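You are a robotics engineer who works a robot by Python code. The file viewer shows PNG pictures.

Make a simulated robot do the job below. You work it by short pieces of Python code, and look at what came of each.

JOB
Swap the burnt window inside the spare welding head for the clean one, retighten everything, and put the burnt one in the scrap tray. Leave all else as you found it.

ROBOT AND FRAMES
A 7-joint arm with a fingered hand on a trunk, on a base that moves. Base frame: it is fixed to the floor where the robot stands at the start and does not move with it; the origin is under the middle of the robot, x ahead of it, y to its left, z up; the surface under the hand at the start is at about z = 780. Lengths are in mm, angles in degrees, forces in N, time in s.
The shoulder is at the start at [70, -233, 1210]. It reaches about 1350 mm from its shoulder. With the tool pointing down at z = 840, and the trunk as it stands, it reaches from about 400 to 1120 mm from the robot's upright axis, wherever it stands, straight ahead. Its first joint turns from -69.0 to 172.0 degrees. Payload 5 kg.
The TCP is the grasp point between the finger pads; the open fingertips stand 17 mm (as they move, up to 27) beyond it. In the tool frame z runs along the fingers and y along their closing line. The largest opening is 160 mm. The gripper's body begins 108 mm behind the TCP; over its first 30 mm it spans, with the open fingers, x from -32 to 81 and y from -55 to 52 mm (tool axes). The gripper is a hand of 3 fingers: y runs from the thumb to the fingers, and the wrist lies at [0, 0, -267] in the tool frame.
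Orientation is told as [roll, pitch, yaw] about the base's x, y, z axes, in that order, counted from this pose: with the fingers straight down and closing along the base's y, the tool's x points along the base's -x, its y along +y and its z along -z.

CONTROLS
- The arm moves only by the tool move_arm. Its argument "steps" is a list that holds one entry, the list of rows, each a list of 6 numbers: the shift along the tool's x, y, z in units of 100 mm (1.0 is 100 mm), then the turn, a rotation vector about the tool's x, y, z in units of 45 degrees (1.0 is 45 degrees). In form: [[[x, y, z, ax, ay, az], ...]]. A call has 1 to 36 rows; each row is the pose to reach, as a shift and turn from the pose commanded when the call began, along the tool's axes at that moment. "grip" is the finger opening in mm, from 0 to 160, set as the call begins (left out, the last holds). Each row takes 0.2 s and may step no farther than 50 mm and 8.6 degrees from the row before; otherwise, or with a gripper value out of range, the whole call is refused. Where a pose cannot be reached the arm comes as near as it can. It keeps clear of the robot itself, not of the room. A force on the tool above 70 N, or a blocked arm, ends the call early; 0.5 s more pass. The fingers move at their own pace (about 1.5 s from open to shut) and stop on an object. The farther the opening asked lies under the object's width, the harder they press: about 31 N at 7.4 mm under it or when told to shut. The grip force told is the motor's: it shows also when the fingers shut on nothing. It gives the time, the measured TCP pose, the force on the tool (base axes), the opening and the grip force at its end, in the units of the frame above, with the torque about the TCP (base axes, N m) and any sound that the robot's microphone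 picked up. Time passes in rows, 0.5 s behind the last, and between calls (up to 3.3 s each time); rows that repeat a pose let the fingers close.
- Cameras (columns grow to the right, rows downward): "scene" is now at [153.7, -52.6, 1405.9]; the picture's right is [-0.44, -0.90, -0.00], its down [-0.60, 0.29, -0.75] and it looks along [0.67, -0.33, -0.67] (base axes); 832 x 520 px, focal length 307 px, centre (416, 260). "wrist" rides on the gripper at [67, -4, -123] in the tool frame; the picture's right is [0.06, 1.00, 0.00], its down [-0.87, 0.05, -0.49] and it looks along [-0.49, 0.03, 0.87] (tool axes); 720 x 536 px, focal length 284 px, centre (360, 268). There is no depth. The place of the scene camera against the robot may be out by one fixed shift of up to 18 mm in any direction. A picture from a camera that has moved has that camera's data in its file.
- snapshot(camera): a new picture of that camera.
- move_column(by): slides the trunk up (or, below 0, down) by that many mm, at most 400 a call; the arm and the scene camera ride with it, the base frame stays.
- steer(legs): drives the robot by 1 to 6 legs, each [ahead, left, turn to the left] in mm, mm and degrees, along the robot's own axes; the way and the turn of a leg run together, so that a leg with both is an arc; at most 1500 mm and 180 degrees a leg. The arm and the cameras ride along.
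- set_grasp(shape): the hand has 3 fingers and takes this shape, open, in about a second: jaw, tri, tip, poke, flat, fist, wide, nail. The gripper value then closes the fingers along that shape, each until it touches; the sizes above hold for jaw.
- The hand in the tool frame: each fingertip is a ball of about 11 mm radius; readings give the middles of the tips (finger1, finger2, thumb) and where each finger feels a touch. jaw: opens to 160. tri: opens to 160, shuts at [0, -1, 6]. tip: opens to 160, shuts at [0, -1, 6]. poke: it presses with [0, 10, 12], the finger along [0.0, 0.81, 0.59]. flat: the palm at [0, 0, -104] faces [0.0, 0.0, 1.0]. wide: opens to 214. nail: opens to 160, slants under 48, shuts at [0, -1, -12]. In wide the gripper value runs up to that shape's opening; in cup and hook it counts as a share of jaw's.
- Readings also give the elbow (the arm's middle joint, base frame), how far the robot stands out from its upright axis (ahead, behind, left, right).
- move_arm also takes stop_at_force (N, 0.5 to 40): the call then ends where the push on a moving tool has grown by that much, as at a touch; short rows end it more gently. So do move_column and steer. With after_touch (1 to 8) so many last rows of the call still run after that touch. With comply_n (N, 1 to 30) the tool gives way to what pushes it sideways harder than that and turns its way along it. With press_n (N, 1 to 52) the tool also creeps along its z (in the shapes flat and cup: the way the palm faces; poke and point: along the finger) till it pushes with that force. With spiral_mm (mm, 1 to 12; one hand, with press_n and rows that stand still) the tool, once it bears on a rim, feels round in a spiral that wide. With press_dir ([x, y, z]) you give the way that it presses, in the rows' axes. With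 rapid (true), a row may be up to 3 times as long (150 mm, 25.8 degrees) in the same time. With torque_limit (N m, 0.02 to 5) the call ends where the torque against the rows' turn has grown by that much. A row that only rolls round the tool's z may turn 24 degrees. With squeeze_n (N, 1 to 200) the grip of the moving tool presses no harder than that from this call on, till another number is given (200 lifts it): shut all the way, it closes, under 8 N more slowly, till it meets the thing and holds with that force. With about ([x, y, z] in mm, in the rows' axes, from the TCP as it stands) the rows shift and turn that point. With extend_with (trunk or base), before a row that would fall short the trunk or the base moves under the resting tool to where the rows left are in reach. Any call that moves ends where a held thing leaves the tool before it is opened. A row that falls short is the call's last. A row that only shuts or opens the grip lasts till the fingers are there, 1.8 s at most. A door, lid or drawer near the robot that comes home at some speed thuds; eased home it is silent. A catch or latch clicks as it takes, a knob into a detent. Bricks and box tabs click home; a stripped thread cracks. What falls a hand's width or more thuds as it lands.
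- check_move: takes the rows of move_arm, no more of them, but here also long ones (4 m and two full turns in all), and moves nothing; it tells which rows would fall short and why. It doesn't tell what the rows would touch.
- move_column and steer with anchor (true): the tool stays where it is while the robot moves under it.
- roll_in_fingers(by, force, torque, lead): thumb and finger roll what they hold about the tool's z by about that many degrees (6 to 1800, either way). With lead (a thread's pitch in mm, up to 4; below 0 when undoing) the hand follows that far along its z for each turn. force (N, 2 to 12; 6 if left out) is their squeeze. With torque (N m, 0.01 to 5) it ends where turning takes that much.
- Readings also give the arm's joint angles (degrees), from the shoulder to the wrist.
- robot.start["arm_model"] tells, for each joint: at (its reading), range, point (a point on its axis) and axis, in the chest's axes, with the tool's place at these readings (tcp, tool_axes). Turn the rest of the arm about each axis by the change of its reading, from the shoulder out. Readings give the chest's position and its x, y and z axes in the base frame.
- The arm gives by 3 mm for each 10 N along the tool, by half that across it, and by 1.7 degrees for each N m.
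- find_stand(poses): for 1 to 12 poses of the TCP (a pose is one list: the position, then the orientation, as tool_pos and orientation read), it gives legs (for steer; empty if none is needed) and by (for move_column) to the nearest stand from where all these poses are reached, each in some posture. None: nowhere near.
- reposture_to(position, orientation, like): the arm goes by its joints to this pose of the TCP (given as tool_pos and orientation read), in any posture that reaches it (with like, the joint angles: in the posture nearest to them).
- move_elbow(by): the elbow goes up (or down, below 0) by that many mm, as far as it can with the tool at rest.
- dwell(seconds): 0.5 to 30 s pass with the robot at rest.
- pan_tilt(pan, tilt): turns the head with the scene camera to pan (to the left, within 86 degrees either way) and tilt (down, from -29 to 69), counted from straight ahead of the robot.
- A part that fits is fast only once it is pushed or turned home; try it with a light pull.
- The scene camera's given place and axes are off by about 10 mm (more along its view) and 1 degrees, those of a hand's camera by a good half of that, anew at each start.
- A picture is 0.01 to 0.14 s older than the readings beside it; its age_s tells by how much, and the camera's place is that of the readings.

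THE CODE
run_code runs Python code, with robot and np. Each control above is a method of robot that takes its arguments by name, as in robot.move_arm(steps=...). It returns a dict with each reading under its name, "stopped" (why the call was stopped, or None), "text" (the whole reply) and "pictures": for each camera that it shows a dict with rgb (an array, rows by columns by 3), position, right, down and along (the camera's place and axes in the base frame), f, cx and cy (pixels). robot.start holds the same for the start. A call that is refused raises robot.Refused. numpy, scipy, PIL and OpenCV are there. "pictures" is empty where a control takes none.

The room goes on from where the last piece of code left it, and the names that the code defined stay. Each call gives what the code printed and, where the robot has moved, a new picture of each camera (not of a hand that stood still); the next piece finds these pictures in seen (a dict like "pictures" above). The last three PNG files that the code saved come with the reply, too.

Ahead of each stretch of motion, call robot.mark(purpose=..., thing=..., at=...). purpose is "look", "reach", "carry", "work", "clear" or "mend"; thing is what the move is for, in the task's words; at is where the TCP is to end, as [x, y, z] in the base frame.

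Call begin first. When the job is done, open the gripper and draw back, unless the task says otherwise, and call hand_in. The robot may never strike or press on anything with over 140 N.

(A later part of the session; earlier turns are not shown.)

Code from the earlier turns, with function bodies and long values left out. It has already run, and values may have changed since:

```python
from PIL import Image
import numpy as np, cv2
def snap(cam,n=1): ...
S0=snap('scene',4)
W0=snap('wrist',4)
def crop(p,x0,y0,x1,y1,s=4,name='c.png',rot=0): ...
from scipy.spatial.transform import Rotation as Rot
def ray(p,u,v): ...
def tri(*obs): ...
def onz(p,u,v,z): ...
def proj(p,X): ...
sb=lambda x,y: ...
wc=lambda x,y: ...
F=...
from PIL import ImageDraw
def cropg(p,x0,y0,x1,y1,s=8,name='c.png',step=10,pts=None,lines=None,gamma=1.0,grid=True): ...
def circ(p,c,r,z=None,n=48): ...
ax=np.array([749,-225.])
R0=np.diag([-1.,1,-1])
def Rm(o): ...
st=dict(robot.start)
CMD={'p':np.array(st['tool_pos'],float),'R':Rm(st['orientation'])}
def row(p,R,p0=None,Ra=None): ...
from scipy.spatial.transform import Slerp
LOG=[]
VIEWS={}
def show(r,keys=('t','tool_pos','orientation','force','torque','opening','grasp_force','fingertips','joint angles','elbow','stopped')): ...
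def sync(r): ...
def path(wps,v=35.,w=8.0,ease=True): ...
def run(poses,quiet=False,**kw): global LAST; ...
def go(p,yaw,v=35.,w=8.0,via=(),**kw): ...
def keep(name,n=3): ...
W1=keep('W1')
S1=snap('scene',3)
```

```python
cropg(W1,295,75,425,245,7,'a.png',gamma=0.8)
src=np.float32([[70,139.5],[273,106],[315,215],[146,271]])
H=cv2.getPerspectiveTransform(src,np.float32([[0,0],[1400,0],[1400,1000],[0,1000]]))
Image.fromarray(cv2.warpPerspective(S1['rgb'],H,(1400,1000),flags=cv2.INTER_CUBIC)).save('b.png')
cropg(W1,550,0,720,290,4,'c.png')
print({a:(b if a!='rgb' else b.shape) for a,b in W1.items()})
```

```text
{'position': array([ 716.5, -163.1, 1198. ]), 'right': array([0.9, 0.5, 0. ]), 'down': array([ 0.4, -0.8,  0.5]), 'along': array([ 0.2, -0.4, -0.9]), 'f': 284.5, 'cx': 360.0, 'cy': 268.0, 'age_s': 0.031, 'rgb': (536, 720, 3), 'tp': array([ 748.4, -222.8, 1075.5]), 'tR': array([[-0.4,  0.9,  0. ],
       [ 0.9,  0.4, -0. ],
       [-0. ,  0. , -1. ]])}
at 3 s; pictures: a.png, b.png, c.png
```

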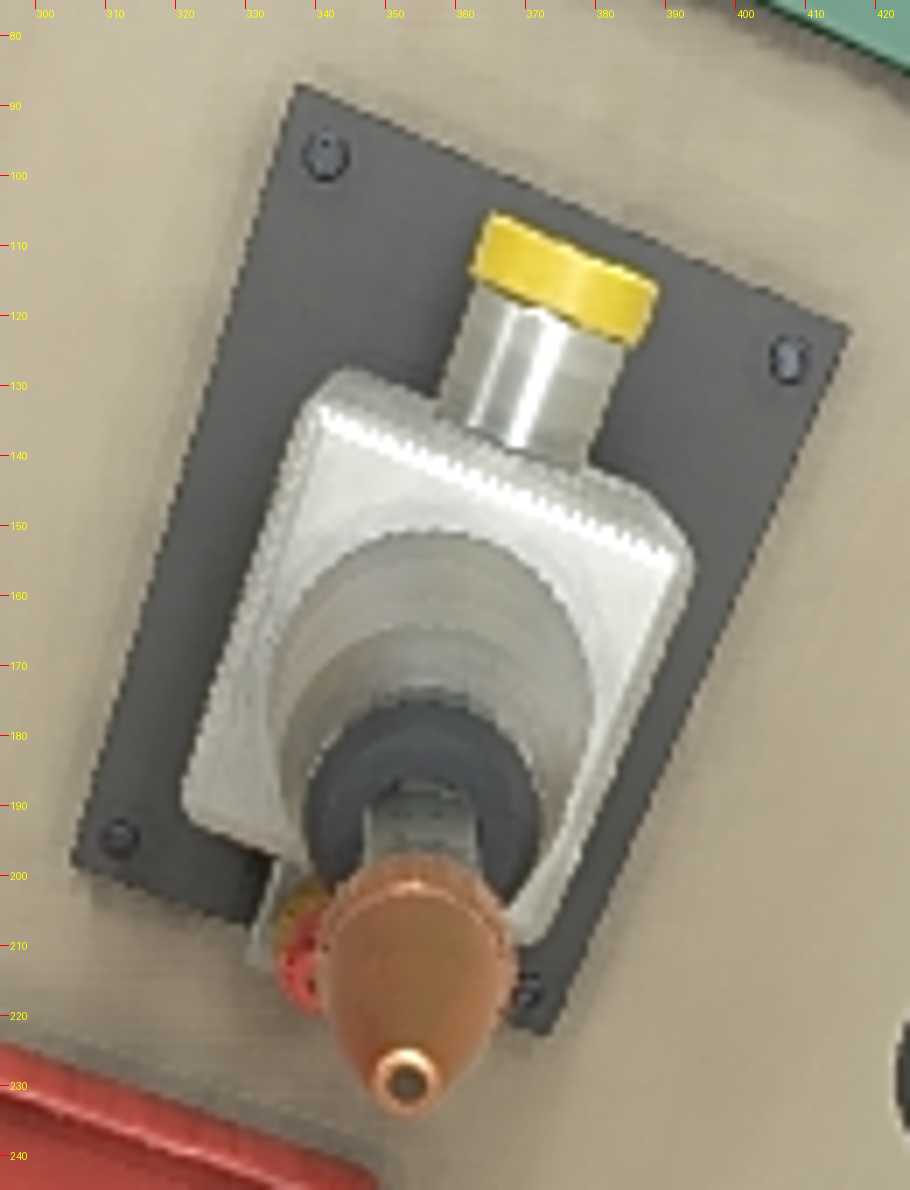

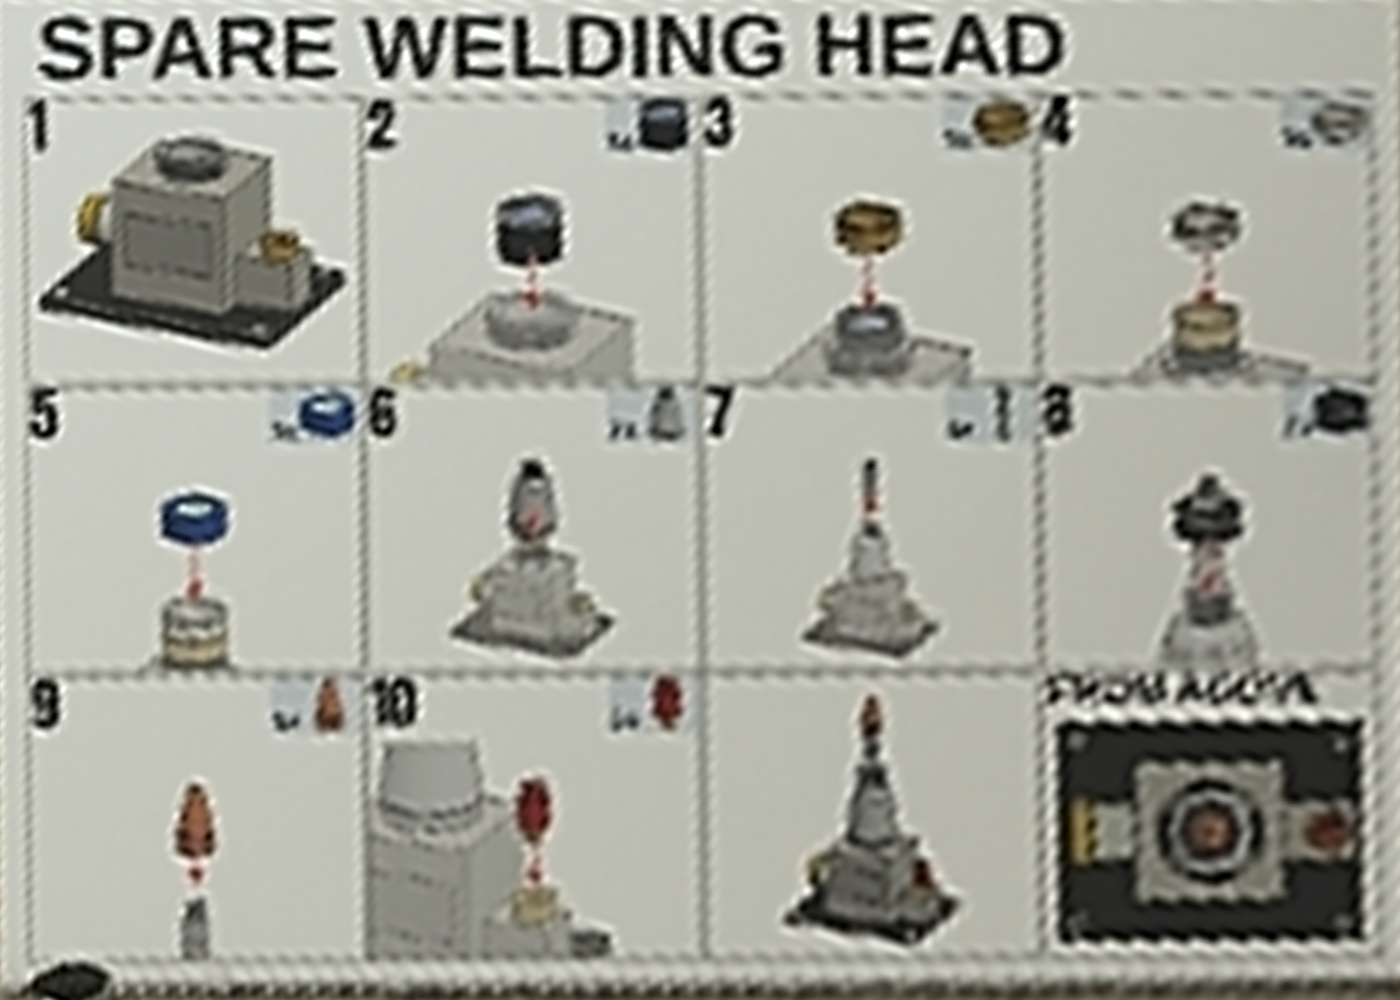

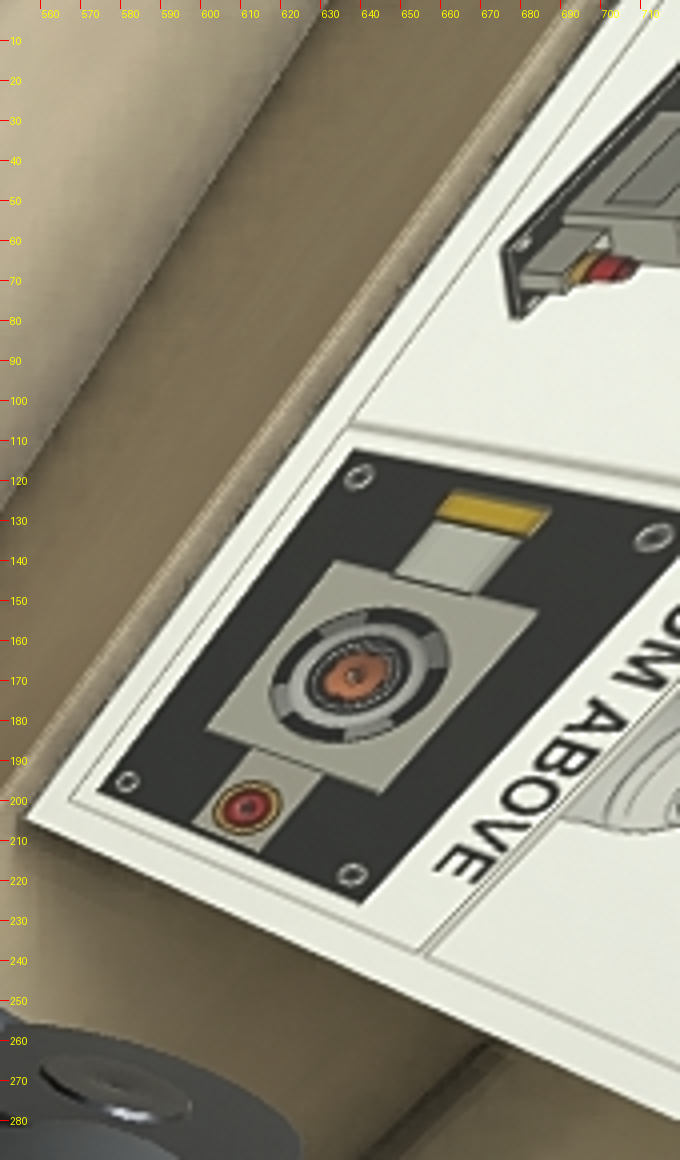

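```python
np.set_printoptions(precision=2,suppress=True,linewidth=150)
for p in (W0,W1):
    print(p['tR'].T@(p['position']-p['tp']), (p['tR'].T@np.c_[p['right'],p['down'],p['along']]).T.round(4).tolist())
a0=lambda x,y:(230+x/8,160+y/8); a1=lambda x,y:(295+x/7,75+y/7)
OBS={'plNL':{'W0':a0(865,126),'W1':a1(326,157)},'plNR':{'W0':a0(177,174),'W1':a1(119,838)},'plFL':{'W0':a0(912,575),'W1':a1(789,359)},
'tip':{'W0':a0(125,1103),'W1':a1(407,1081)},'plcNL':{'W0':a0(909,66),'W1':a1(297,85)},'plcFL':{'W0':a0(959,607),'W1':a1(849,327)},'plcNR':{'W0':a0(130,124),'W1':a1(71,860)}}
for k,o in OBS.items(): print(k,tri(*[(VIEWS[n],*uv) for n,uv in o.items()]))
cropg(W1,300,0,530,120,6,'a.png')
cropg(W0,360,110,540,280,6,'b.png')
ft=np.array(LAST['fingertips'])
L=[]
def sphere_outline(p,c,r,n=40):
    d=c-p['position'];D=np.linalg.norm(d);d=d/D;e1=np.cross(d,[0.3,0.5,1]);e1/=np.linalg.norm(e1);e2=np.cross(d,e1)
    cc=c-d*r*r/D; rr=r*np.sqrt(1-(r/D)**2)
    return [proj(p,cc+rr*(np.cos(a)*e1+np.sin(a)*e2)) for a in np.linspace(0,2*np.pi,n+1)]
cropg(W1,220,180,500,320,5,'c.png',gamma=0.7,lines=[sphere_outline(W1,W1['tp']+W1['tR']@f,11) for f in ft])
```

```text
[  65.4    -0.79 -121.5 ] [[0.0629, 0.9981, 0.0015], [-0.8693, 0.0555, -0.4913], [-0.4904, 0.0295, 0.871]]
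[  67.15   -3.58 -122.74] [[0.0616, 0.9981, 0.0001], [-0.8692, 0.0537, -0.4915], [-0.4906, 0.0302, 0.871]]
plNL (array([ 693.05, -165.1 ,  795.18]), [0.4, 0.4])
plNR (array([ 709.17, -290.85,  797.79]), [0.2, 0.2])
plFL (array([ 781.  , -153.3 ,  794.88]), [0.3, 0.3])
tip (array([ 743.9 , -222.12, 1036.99]), [0.2, 0.2])
plcNL (array([ 683.36, -157.83,  787.44]), [0.5, 0.5])
plcFL (array([ 787.95, -143.61,  793.5 ]), [0.4, 0.4])
plcNR (array([ 702.23, -301.47,  790.76]), [0.3, 0.3])
at 3 s; pictures: a.png, b.png, c.png
```

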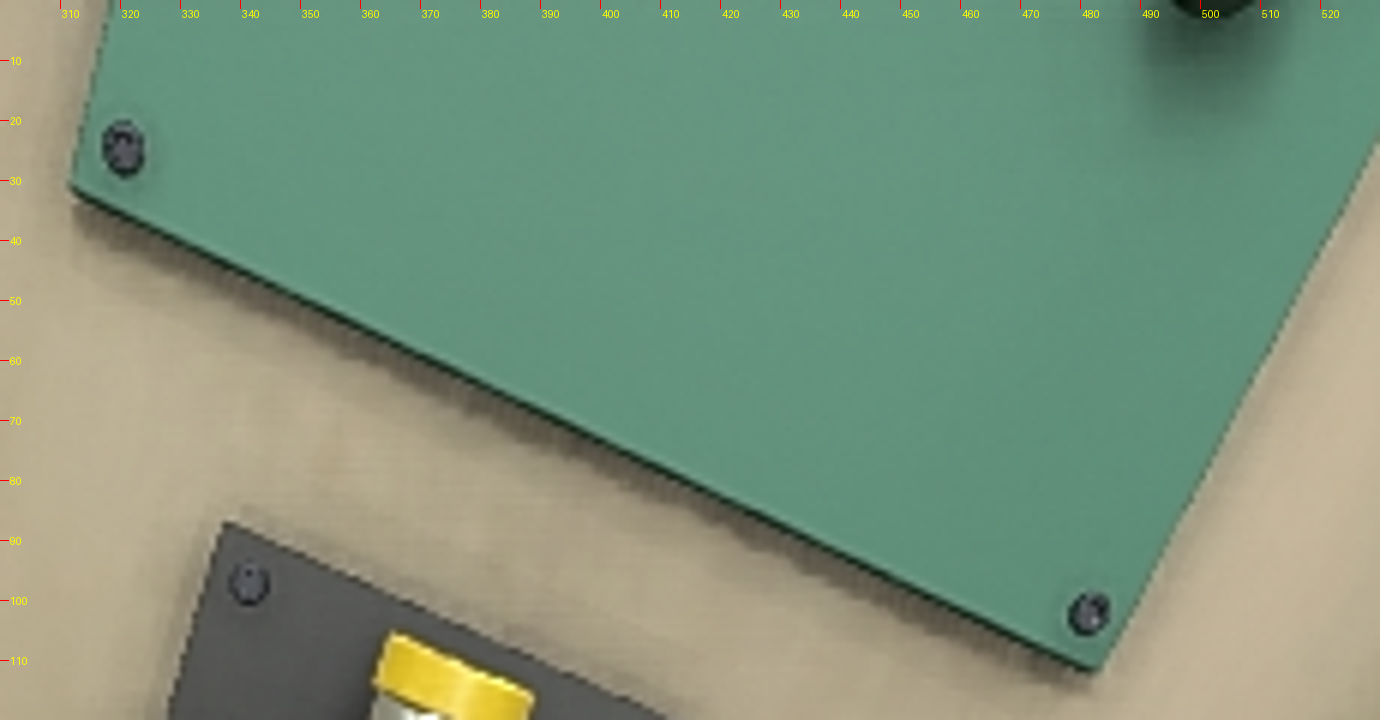

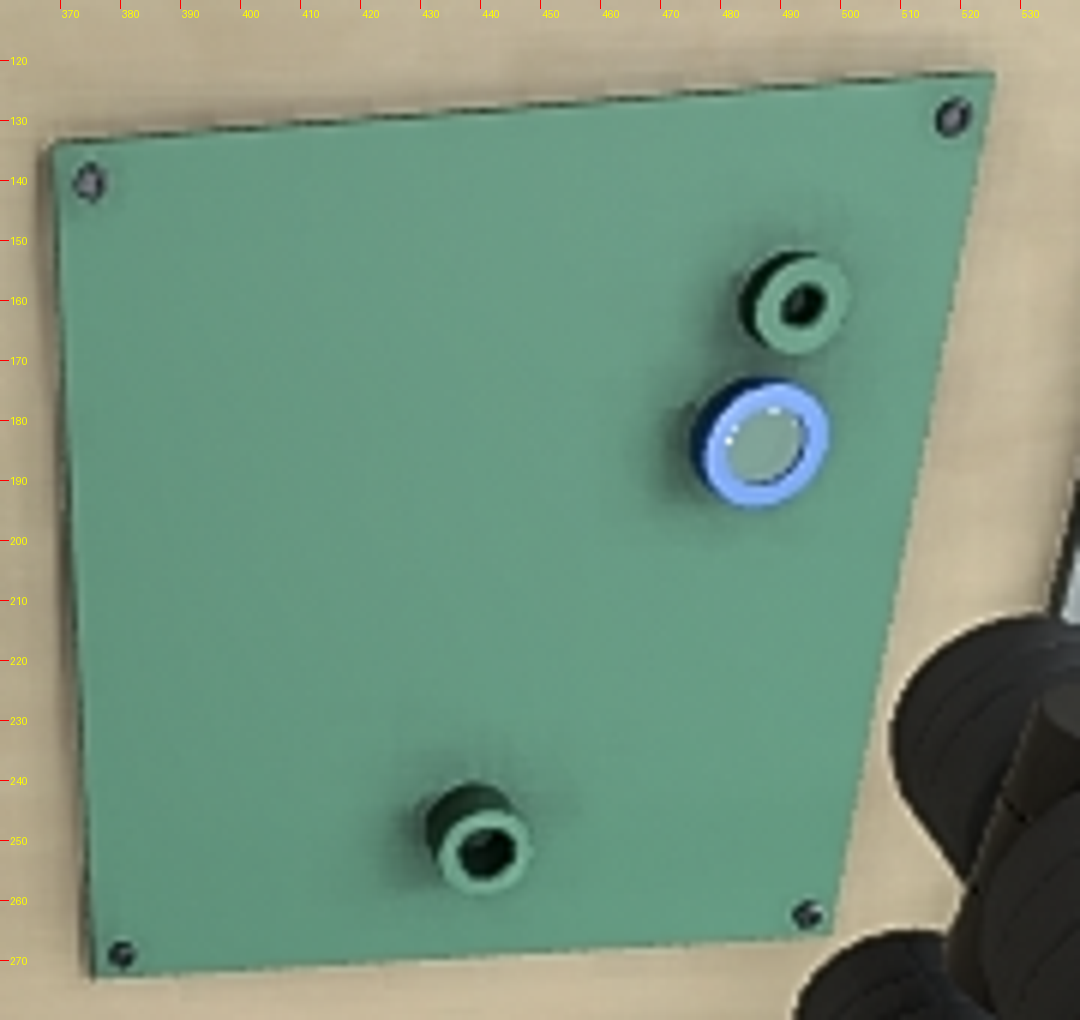

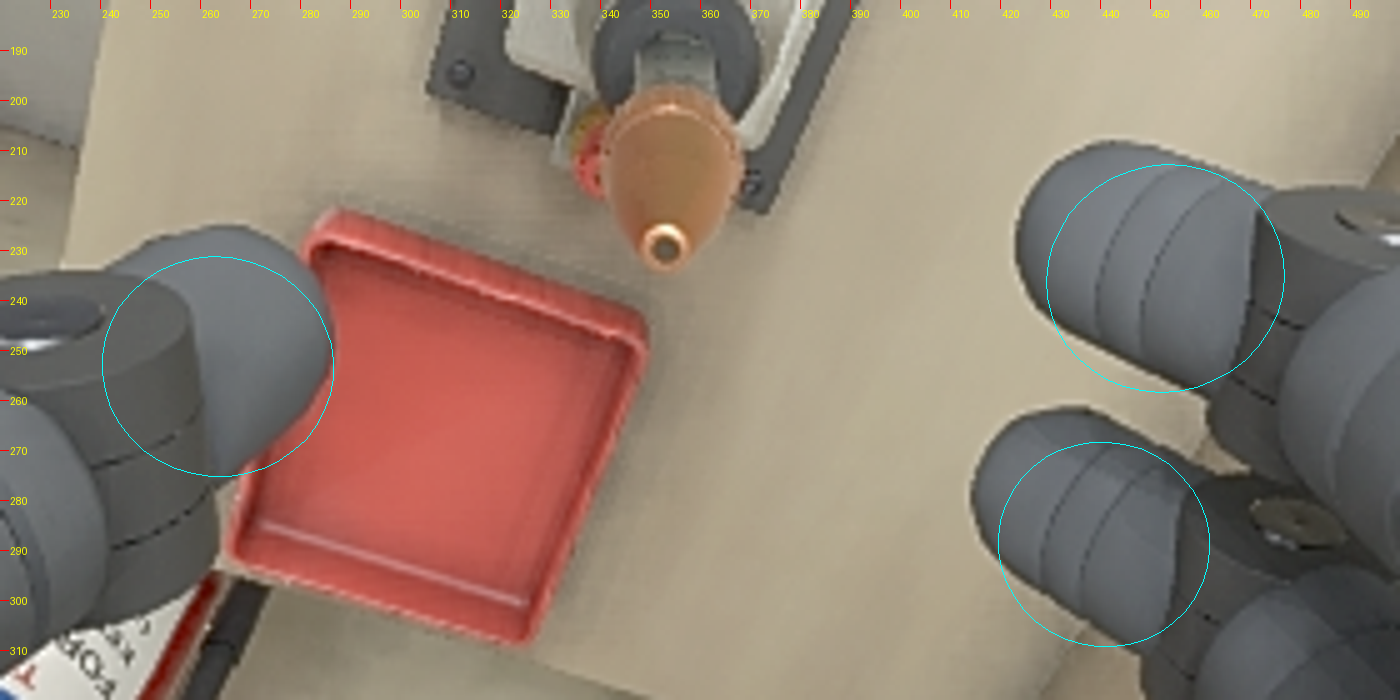

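```python
ax=np.array([744.2,-222.3])
prof=[(1037,3),(1008,10.5),(999,10.5),(955,15),(941,15),(931,20),(900,24),(877,25.5)]
cropg(W0,230,190,330,310,9,'a.png',gamma=.8,lines=[circ(W0,ax,r,z) for z,r in prof])
cropg(W1,315,125,400,240,9,'b.png',gamma=.8,lines=[circ(W1,ax,r,z) for z,r in prof])
# scene camera: fit a rigid correction from known points
from scipy.optimize import least_squares
pts=[(tri(*[(VIEWS[n],*uv) for n,uv in OBS[k].items()])[0],sb(*F[k][0])) for k in ('plNL','plNR','plFL','tip')]
pts+=[(onz(W0,*wc(*F[k][1]),793),sb(*F[k][0])) for k in ('matFL','matFR','matNR','matNL')]
def adj(p,x):
    q=dict(p);R=Rot.from_rotvec(x[3:],degrees=True).as_matrix();q['position']=p['position']+x[:3]
    for k in('right','down','along'):q[k]=R@p[k]
    return q
def f(x): return np.r_[np.concatenate([(proj(adj(S0,x),X)-uv)/.5 for X,uv in pts]),x[:3]/15,x[3:]/1]
s=least_squares(f,np.zeros(6));print(s.x,(s.fun*.5)[:16]); SX=s.x; Sa=adj(S0,SX)
cropg(Sa,335,185,400,295,10,'c.png',gamma=.7,lines=[circ(Sa,ax,r,z) for z,r in prof])
```

```text
[ 14.3  -11.56 -32.6    0.     0.46  -0.64] [ 0.09 -0.2  -0.56 -0.67  0.56 -0.46  0.15  0.45 -0.29  0.02  0.41  0.59 -0.05  0.37 -0.23 -0.15]
at 3 s; pictures: a.png, b.png, c.png
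```

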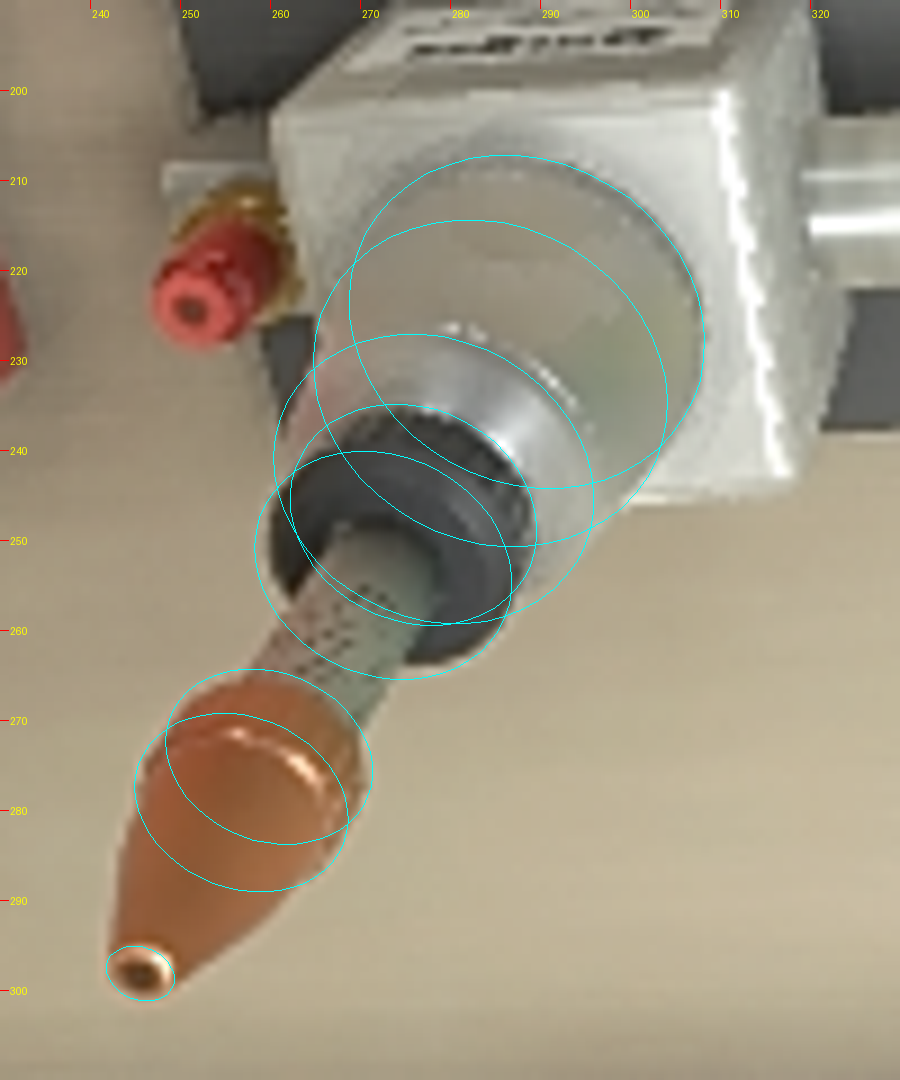

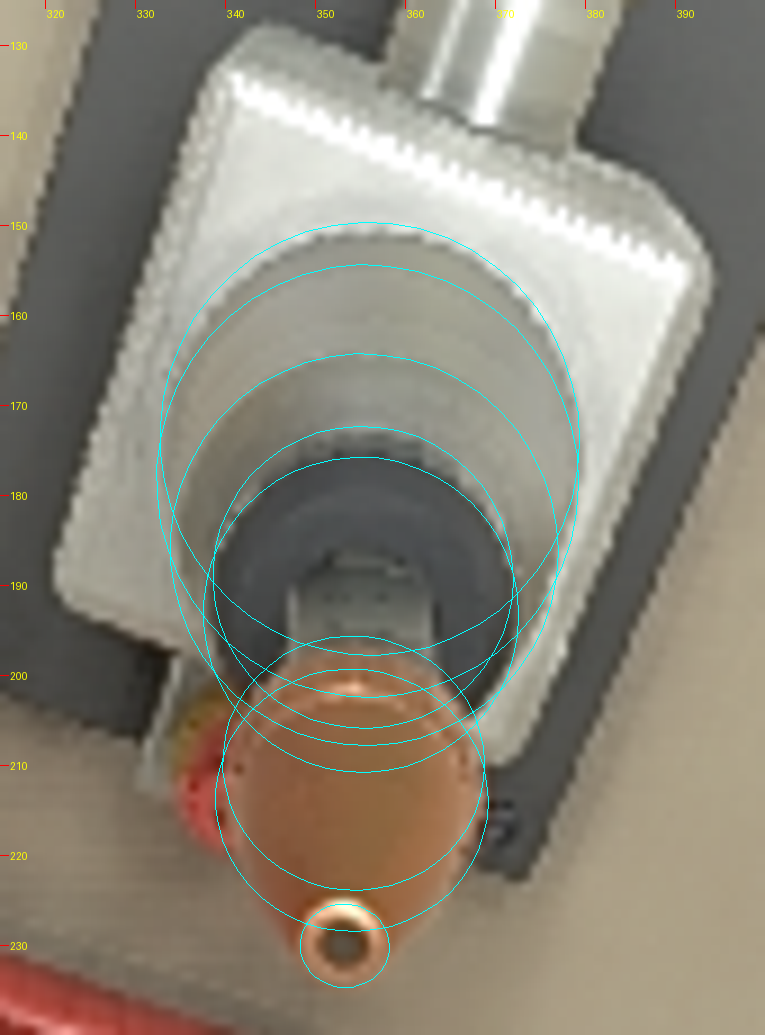

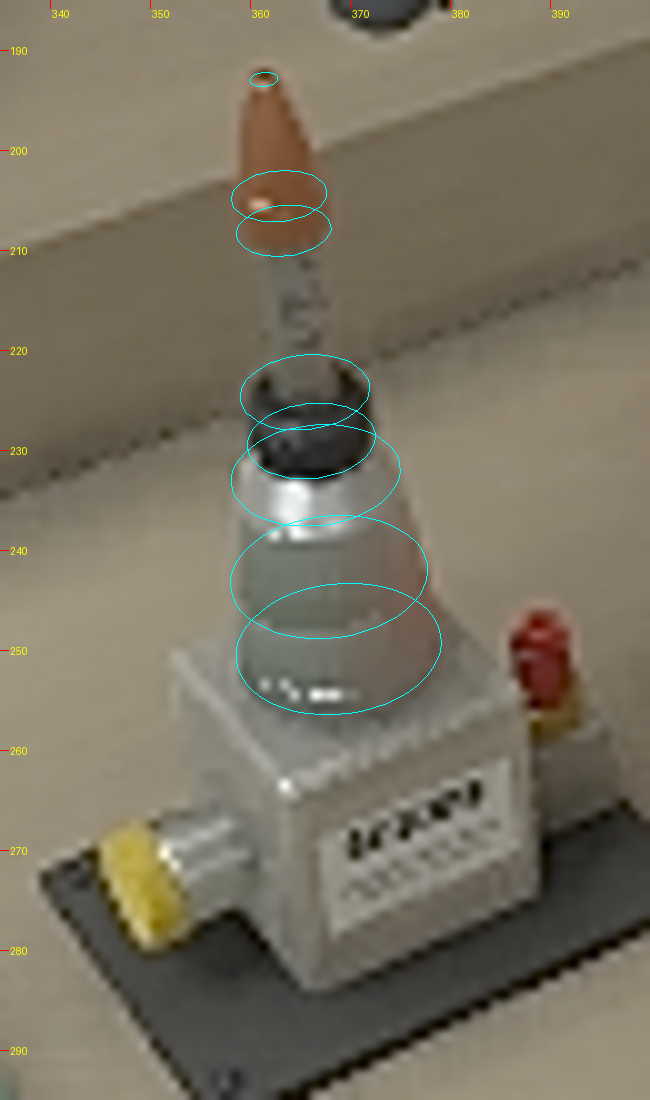

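```python
Sa1=adj(S1,SX)
print(S0['position'],S1['position'],S0['along'],S1['along'])
cropg(Sa1,305,110,405,215,10,'a.png',gamma=.6,lines=[sphere_outline(Sa1,W1['tp']+W1['tR']@f,11) for f in ft])
tp0=W0['position']-W0['tR']@np.array([67.1,-3.6,-122.8]); print(tp0)
cropg(Sa,255,150,395,230,10,'b.png',gamma=.6,lines=[sphere_outline(Sa,tp0+W0['tR']@np.array(f),11) for f in st['fingertips']])
cropg(W0,100,200,600,320,3,'c.png',gamma=0.6,lines=[sphere_outline(W0,tp0+W0['tR']@np.array(f),11) for f in st['fingertips']])
```

```text
[ 153.7  -52.6 1405.9] [ 153.8  -53.  1405. ] [ 0.67 -0.33 -0.67] [ 0.67 -0.33 -0.67]
[ 671.   -134.39 1103.21]
at 3 s; pictures: a.png, b.png, c.png
```

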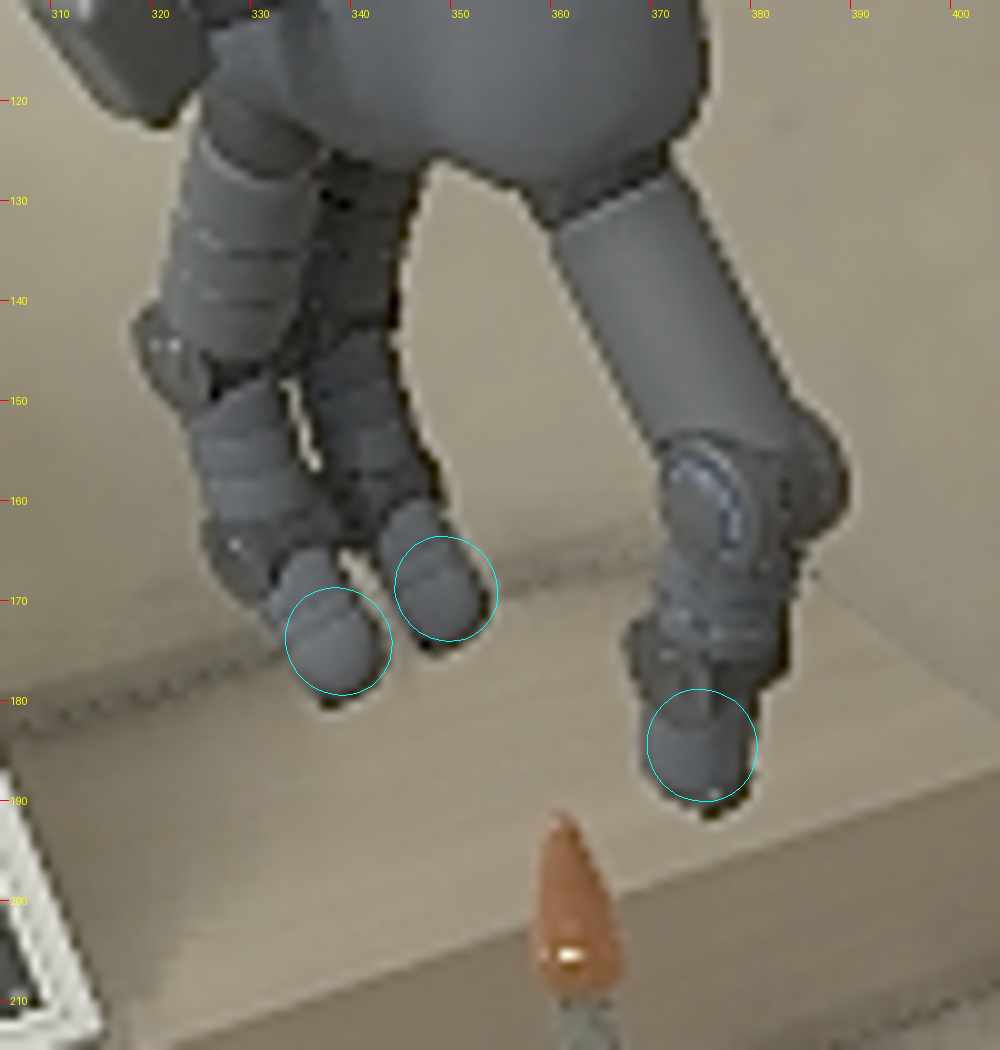

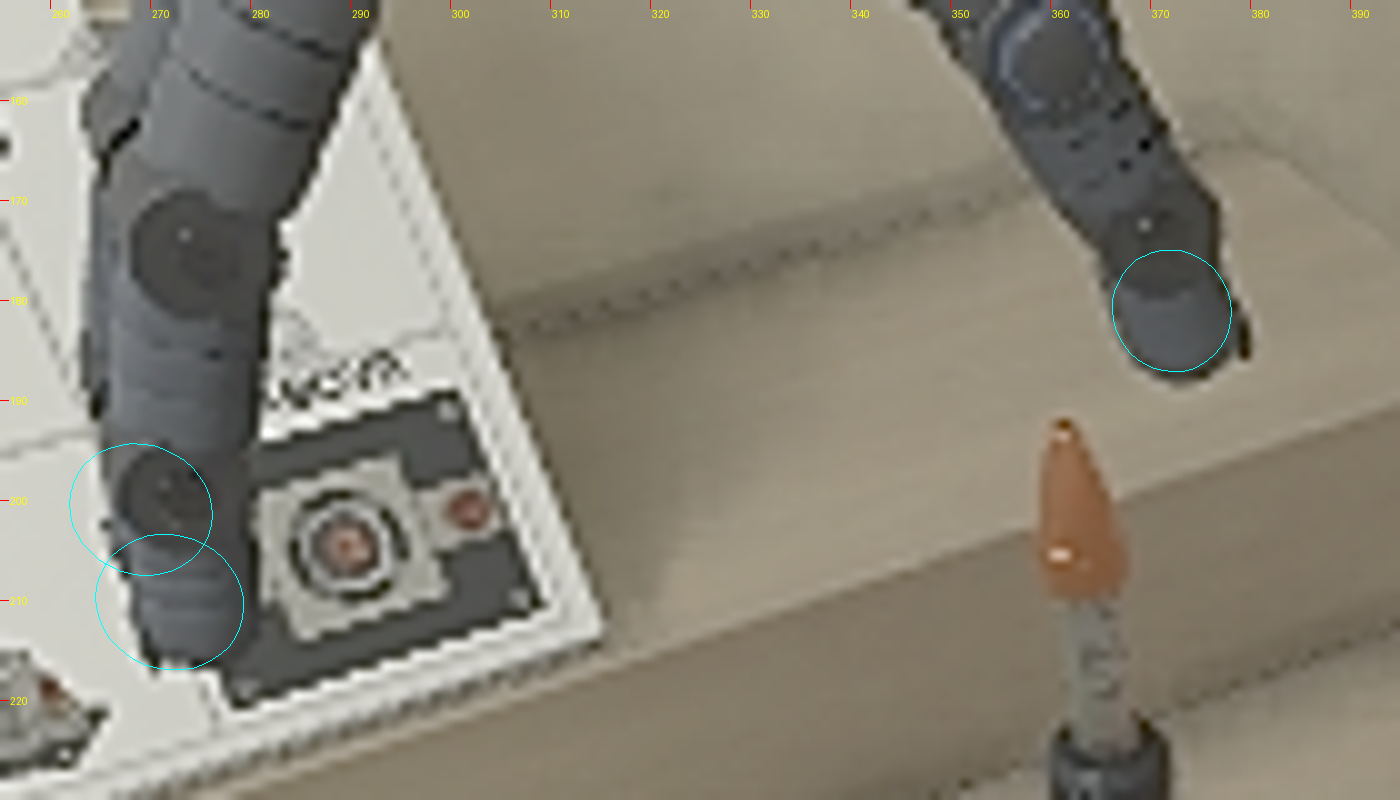

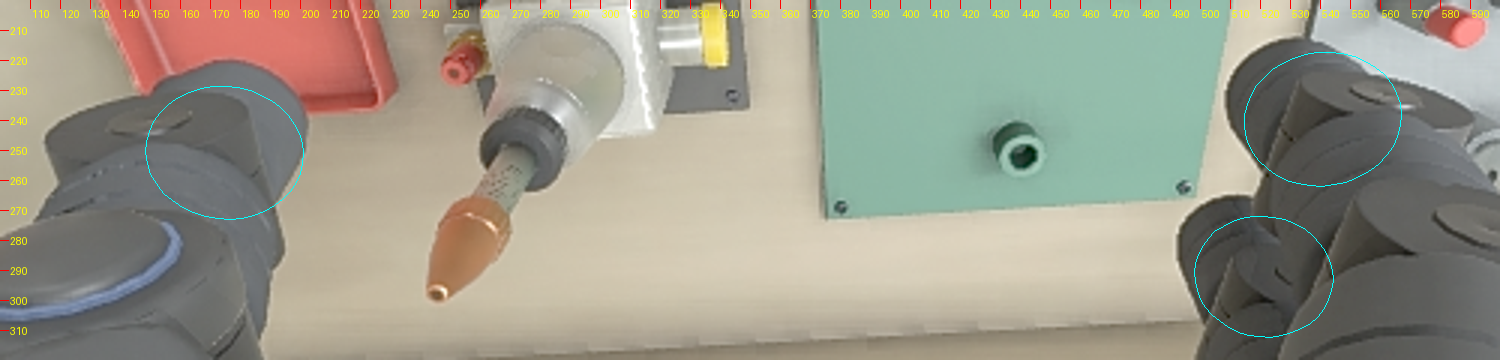

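```python
robot.mark(purpose='reach',thing='copper nozzle of the welding head',at=[744,-222,1023])
r=robot.set_grasp(shape='tri'); LAST=r; print(r['text'])
# commanded pose as it was asked; measured offset noted
print(CMD['p'],np.array(r['tool_pos'])-CMD['p'])
r=go([744.5,-223.5,1023],-100,v=12,w=8,grip=42)
W2=keep('W2'); S2=adj(snap('scene',3),SX)
ft=np.array(LAST['fingertips'])
cropg(W2,250,170,470,340,6,'a.png',gamma=.7,lines=[sphere_outline(W2,W2['tp']+W2['tR']@f,11) for f in ft])
cropg(S2,325,160,405,250,10,'b.png',gamma=.6,lines=[sphere_outline(S2,W2['tp']+W2['tR']@f,11) for f in ft])
```

```text
t: 4.0
tool_pos: [748.5, -222.8, 1075.3]
orientation: [0.0, -0.2, -65.1]
force: [-0.3, -0.6, -0.8]
torque: [-0.05, 0.0, 0.0]
opening: 157.6
grasp_force: 0.0
shape: tri
fingertips: [[15.1, 88.2, 6.5], [-15.5, 87.5, 7.5], [0.6, -89.3, 5.8]]
joint angles: [132.3, 34.3, -124.8, 105.3, -73.1, 29.9, 130.0]
elbow: [441.1, -521.6, 1518.8]
trunk travel left (down, up): [-600.0, 340.0]
robot x, y, heading: [-2.8, -1.7, -0.1]
stands out: [850.0, 280.0, 280.0, 627.0]
chest position: [4.9, -3.6, 1209.1]
chest axes: [[1.0, 0.0, -0.0043], [0.0, 1.0, 0.0038], [0.0043, -0.0038, 1.0]]
head pan, tilt: [-26.0, 41.4]
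[ 749. -225. 1075.] [-0.5  2.2  0.3]
t: 5.8
tool_pos: [744.8, -221.8, 1023.3]
orientation: [-0.1, -0.3, -99.8]
force: [0.6, -0.1, -0.7]
torque: [0.0, 0.0, -0.02]
opening: 65.1
grasp_force: 0.0
shape: tri
fingertips: [[15.2, 37.1, 6.8], [-14.8, 37.5, 7.0], [0.1, -50.3, 5.3]]
joint angles: [126.9, 35.9, -122.4, 107.1, -73.1, 25.0, 166.3]
elbow: [462.6, -537.4, 1476.5]
joints allow a turn about the tool's z of: [0.0, -340.0]
trunk travel left (down, up): [-600.0, 340.0]
robot x, y, heading: [-2.8, -1.7, -0.1]
stands out: [829.0, 280.0, 280.0, 638.0]
chest position: [5.0, -3.7, 1209.4]
chest axes: [[1.0, 0.0, -0.0045], [0.0, 1.0, 0.0039], [0.0045, -0.0039, 1.0]]
head pan, tilt: [-26.0, 41.4]
at 6 s; pictures: scene, wrist, a.png, b.png
```

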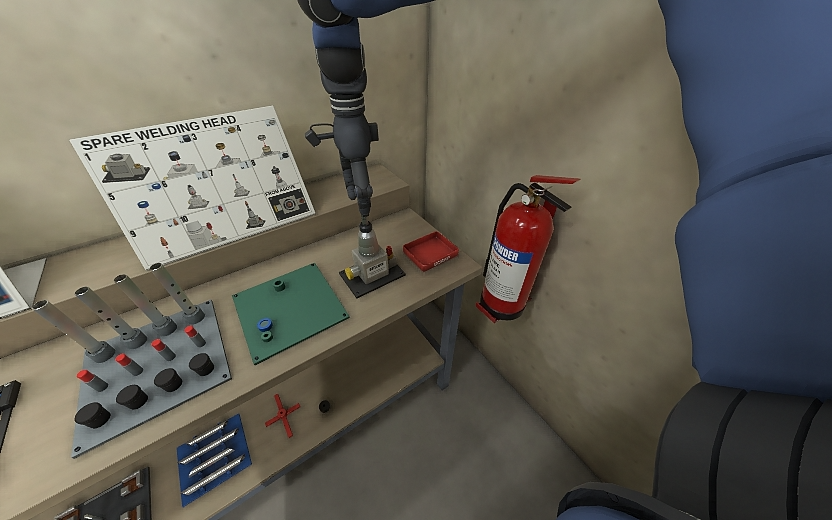

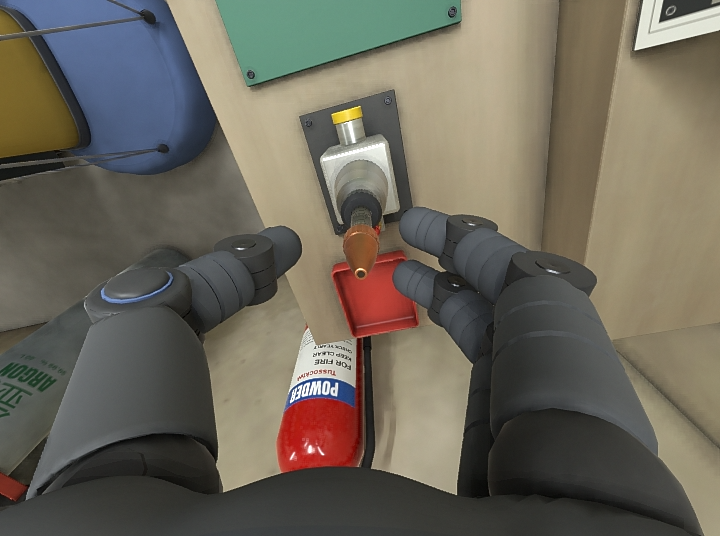

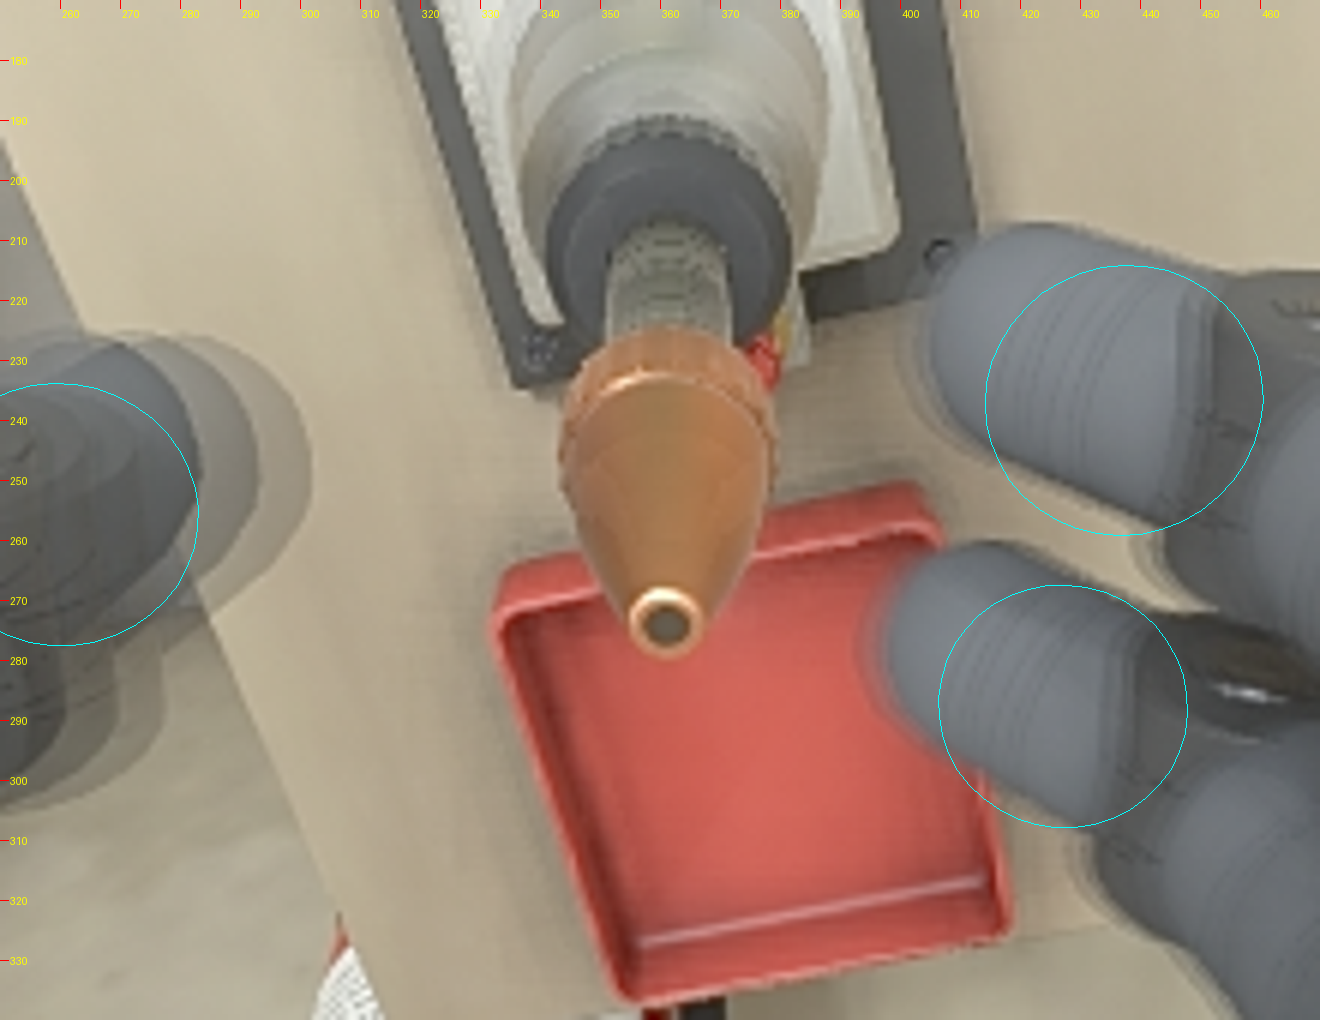

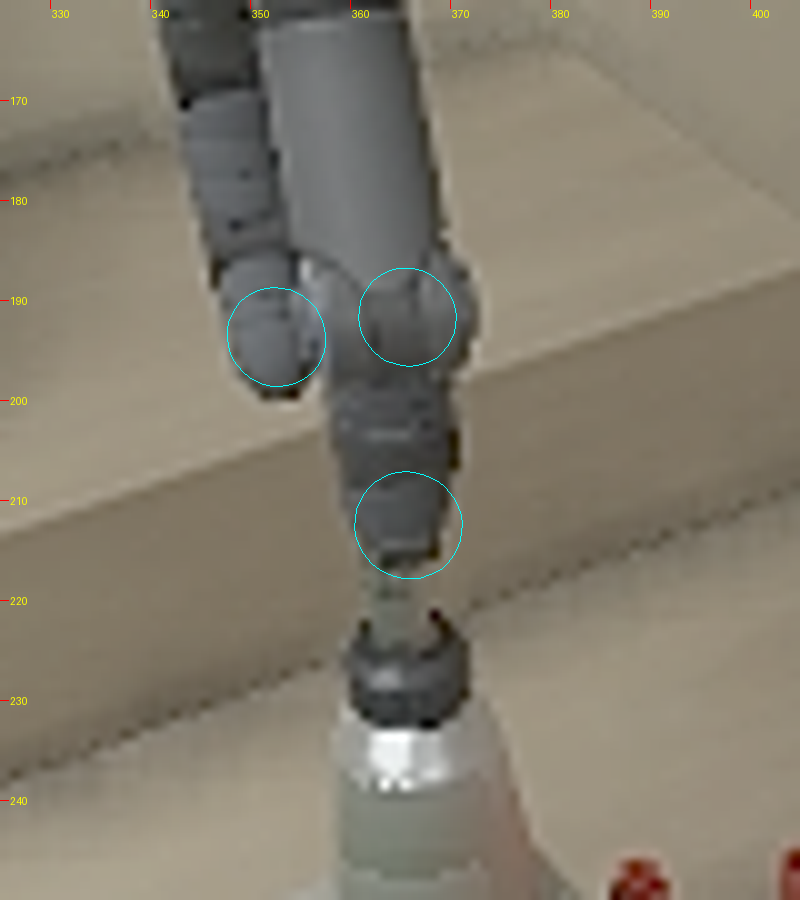

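```python
W2=keep('W2')
cropg(W2,290,75,430,290,6,'a.png',gamma=.8)
cropg(W2,225,0,475,100,6,'b.png',gamma=.8)
cropg(W2,250,170,470,340,6,'c.png',gamma=.7)
```

```text
at 6 s; pictures: a.png, b.png, c.png
```

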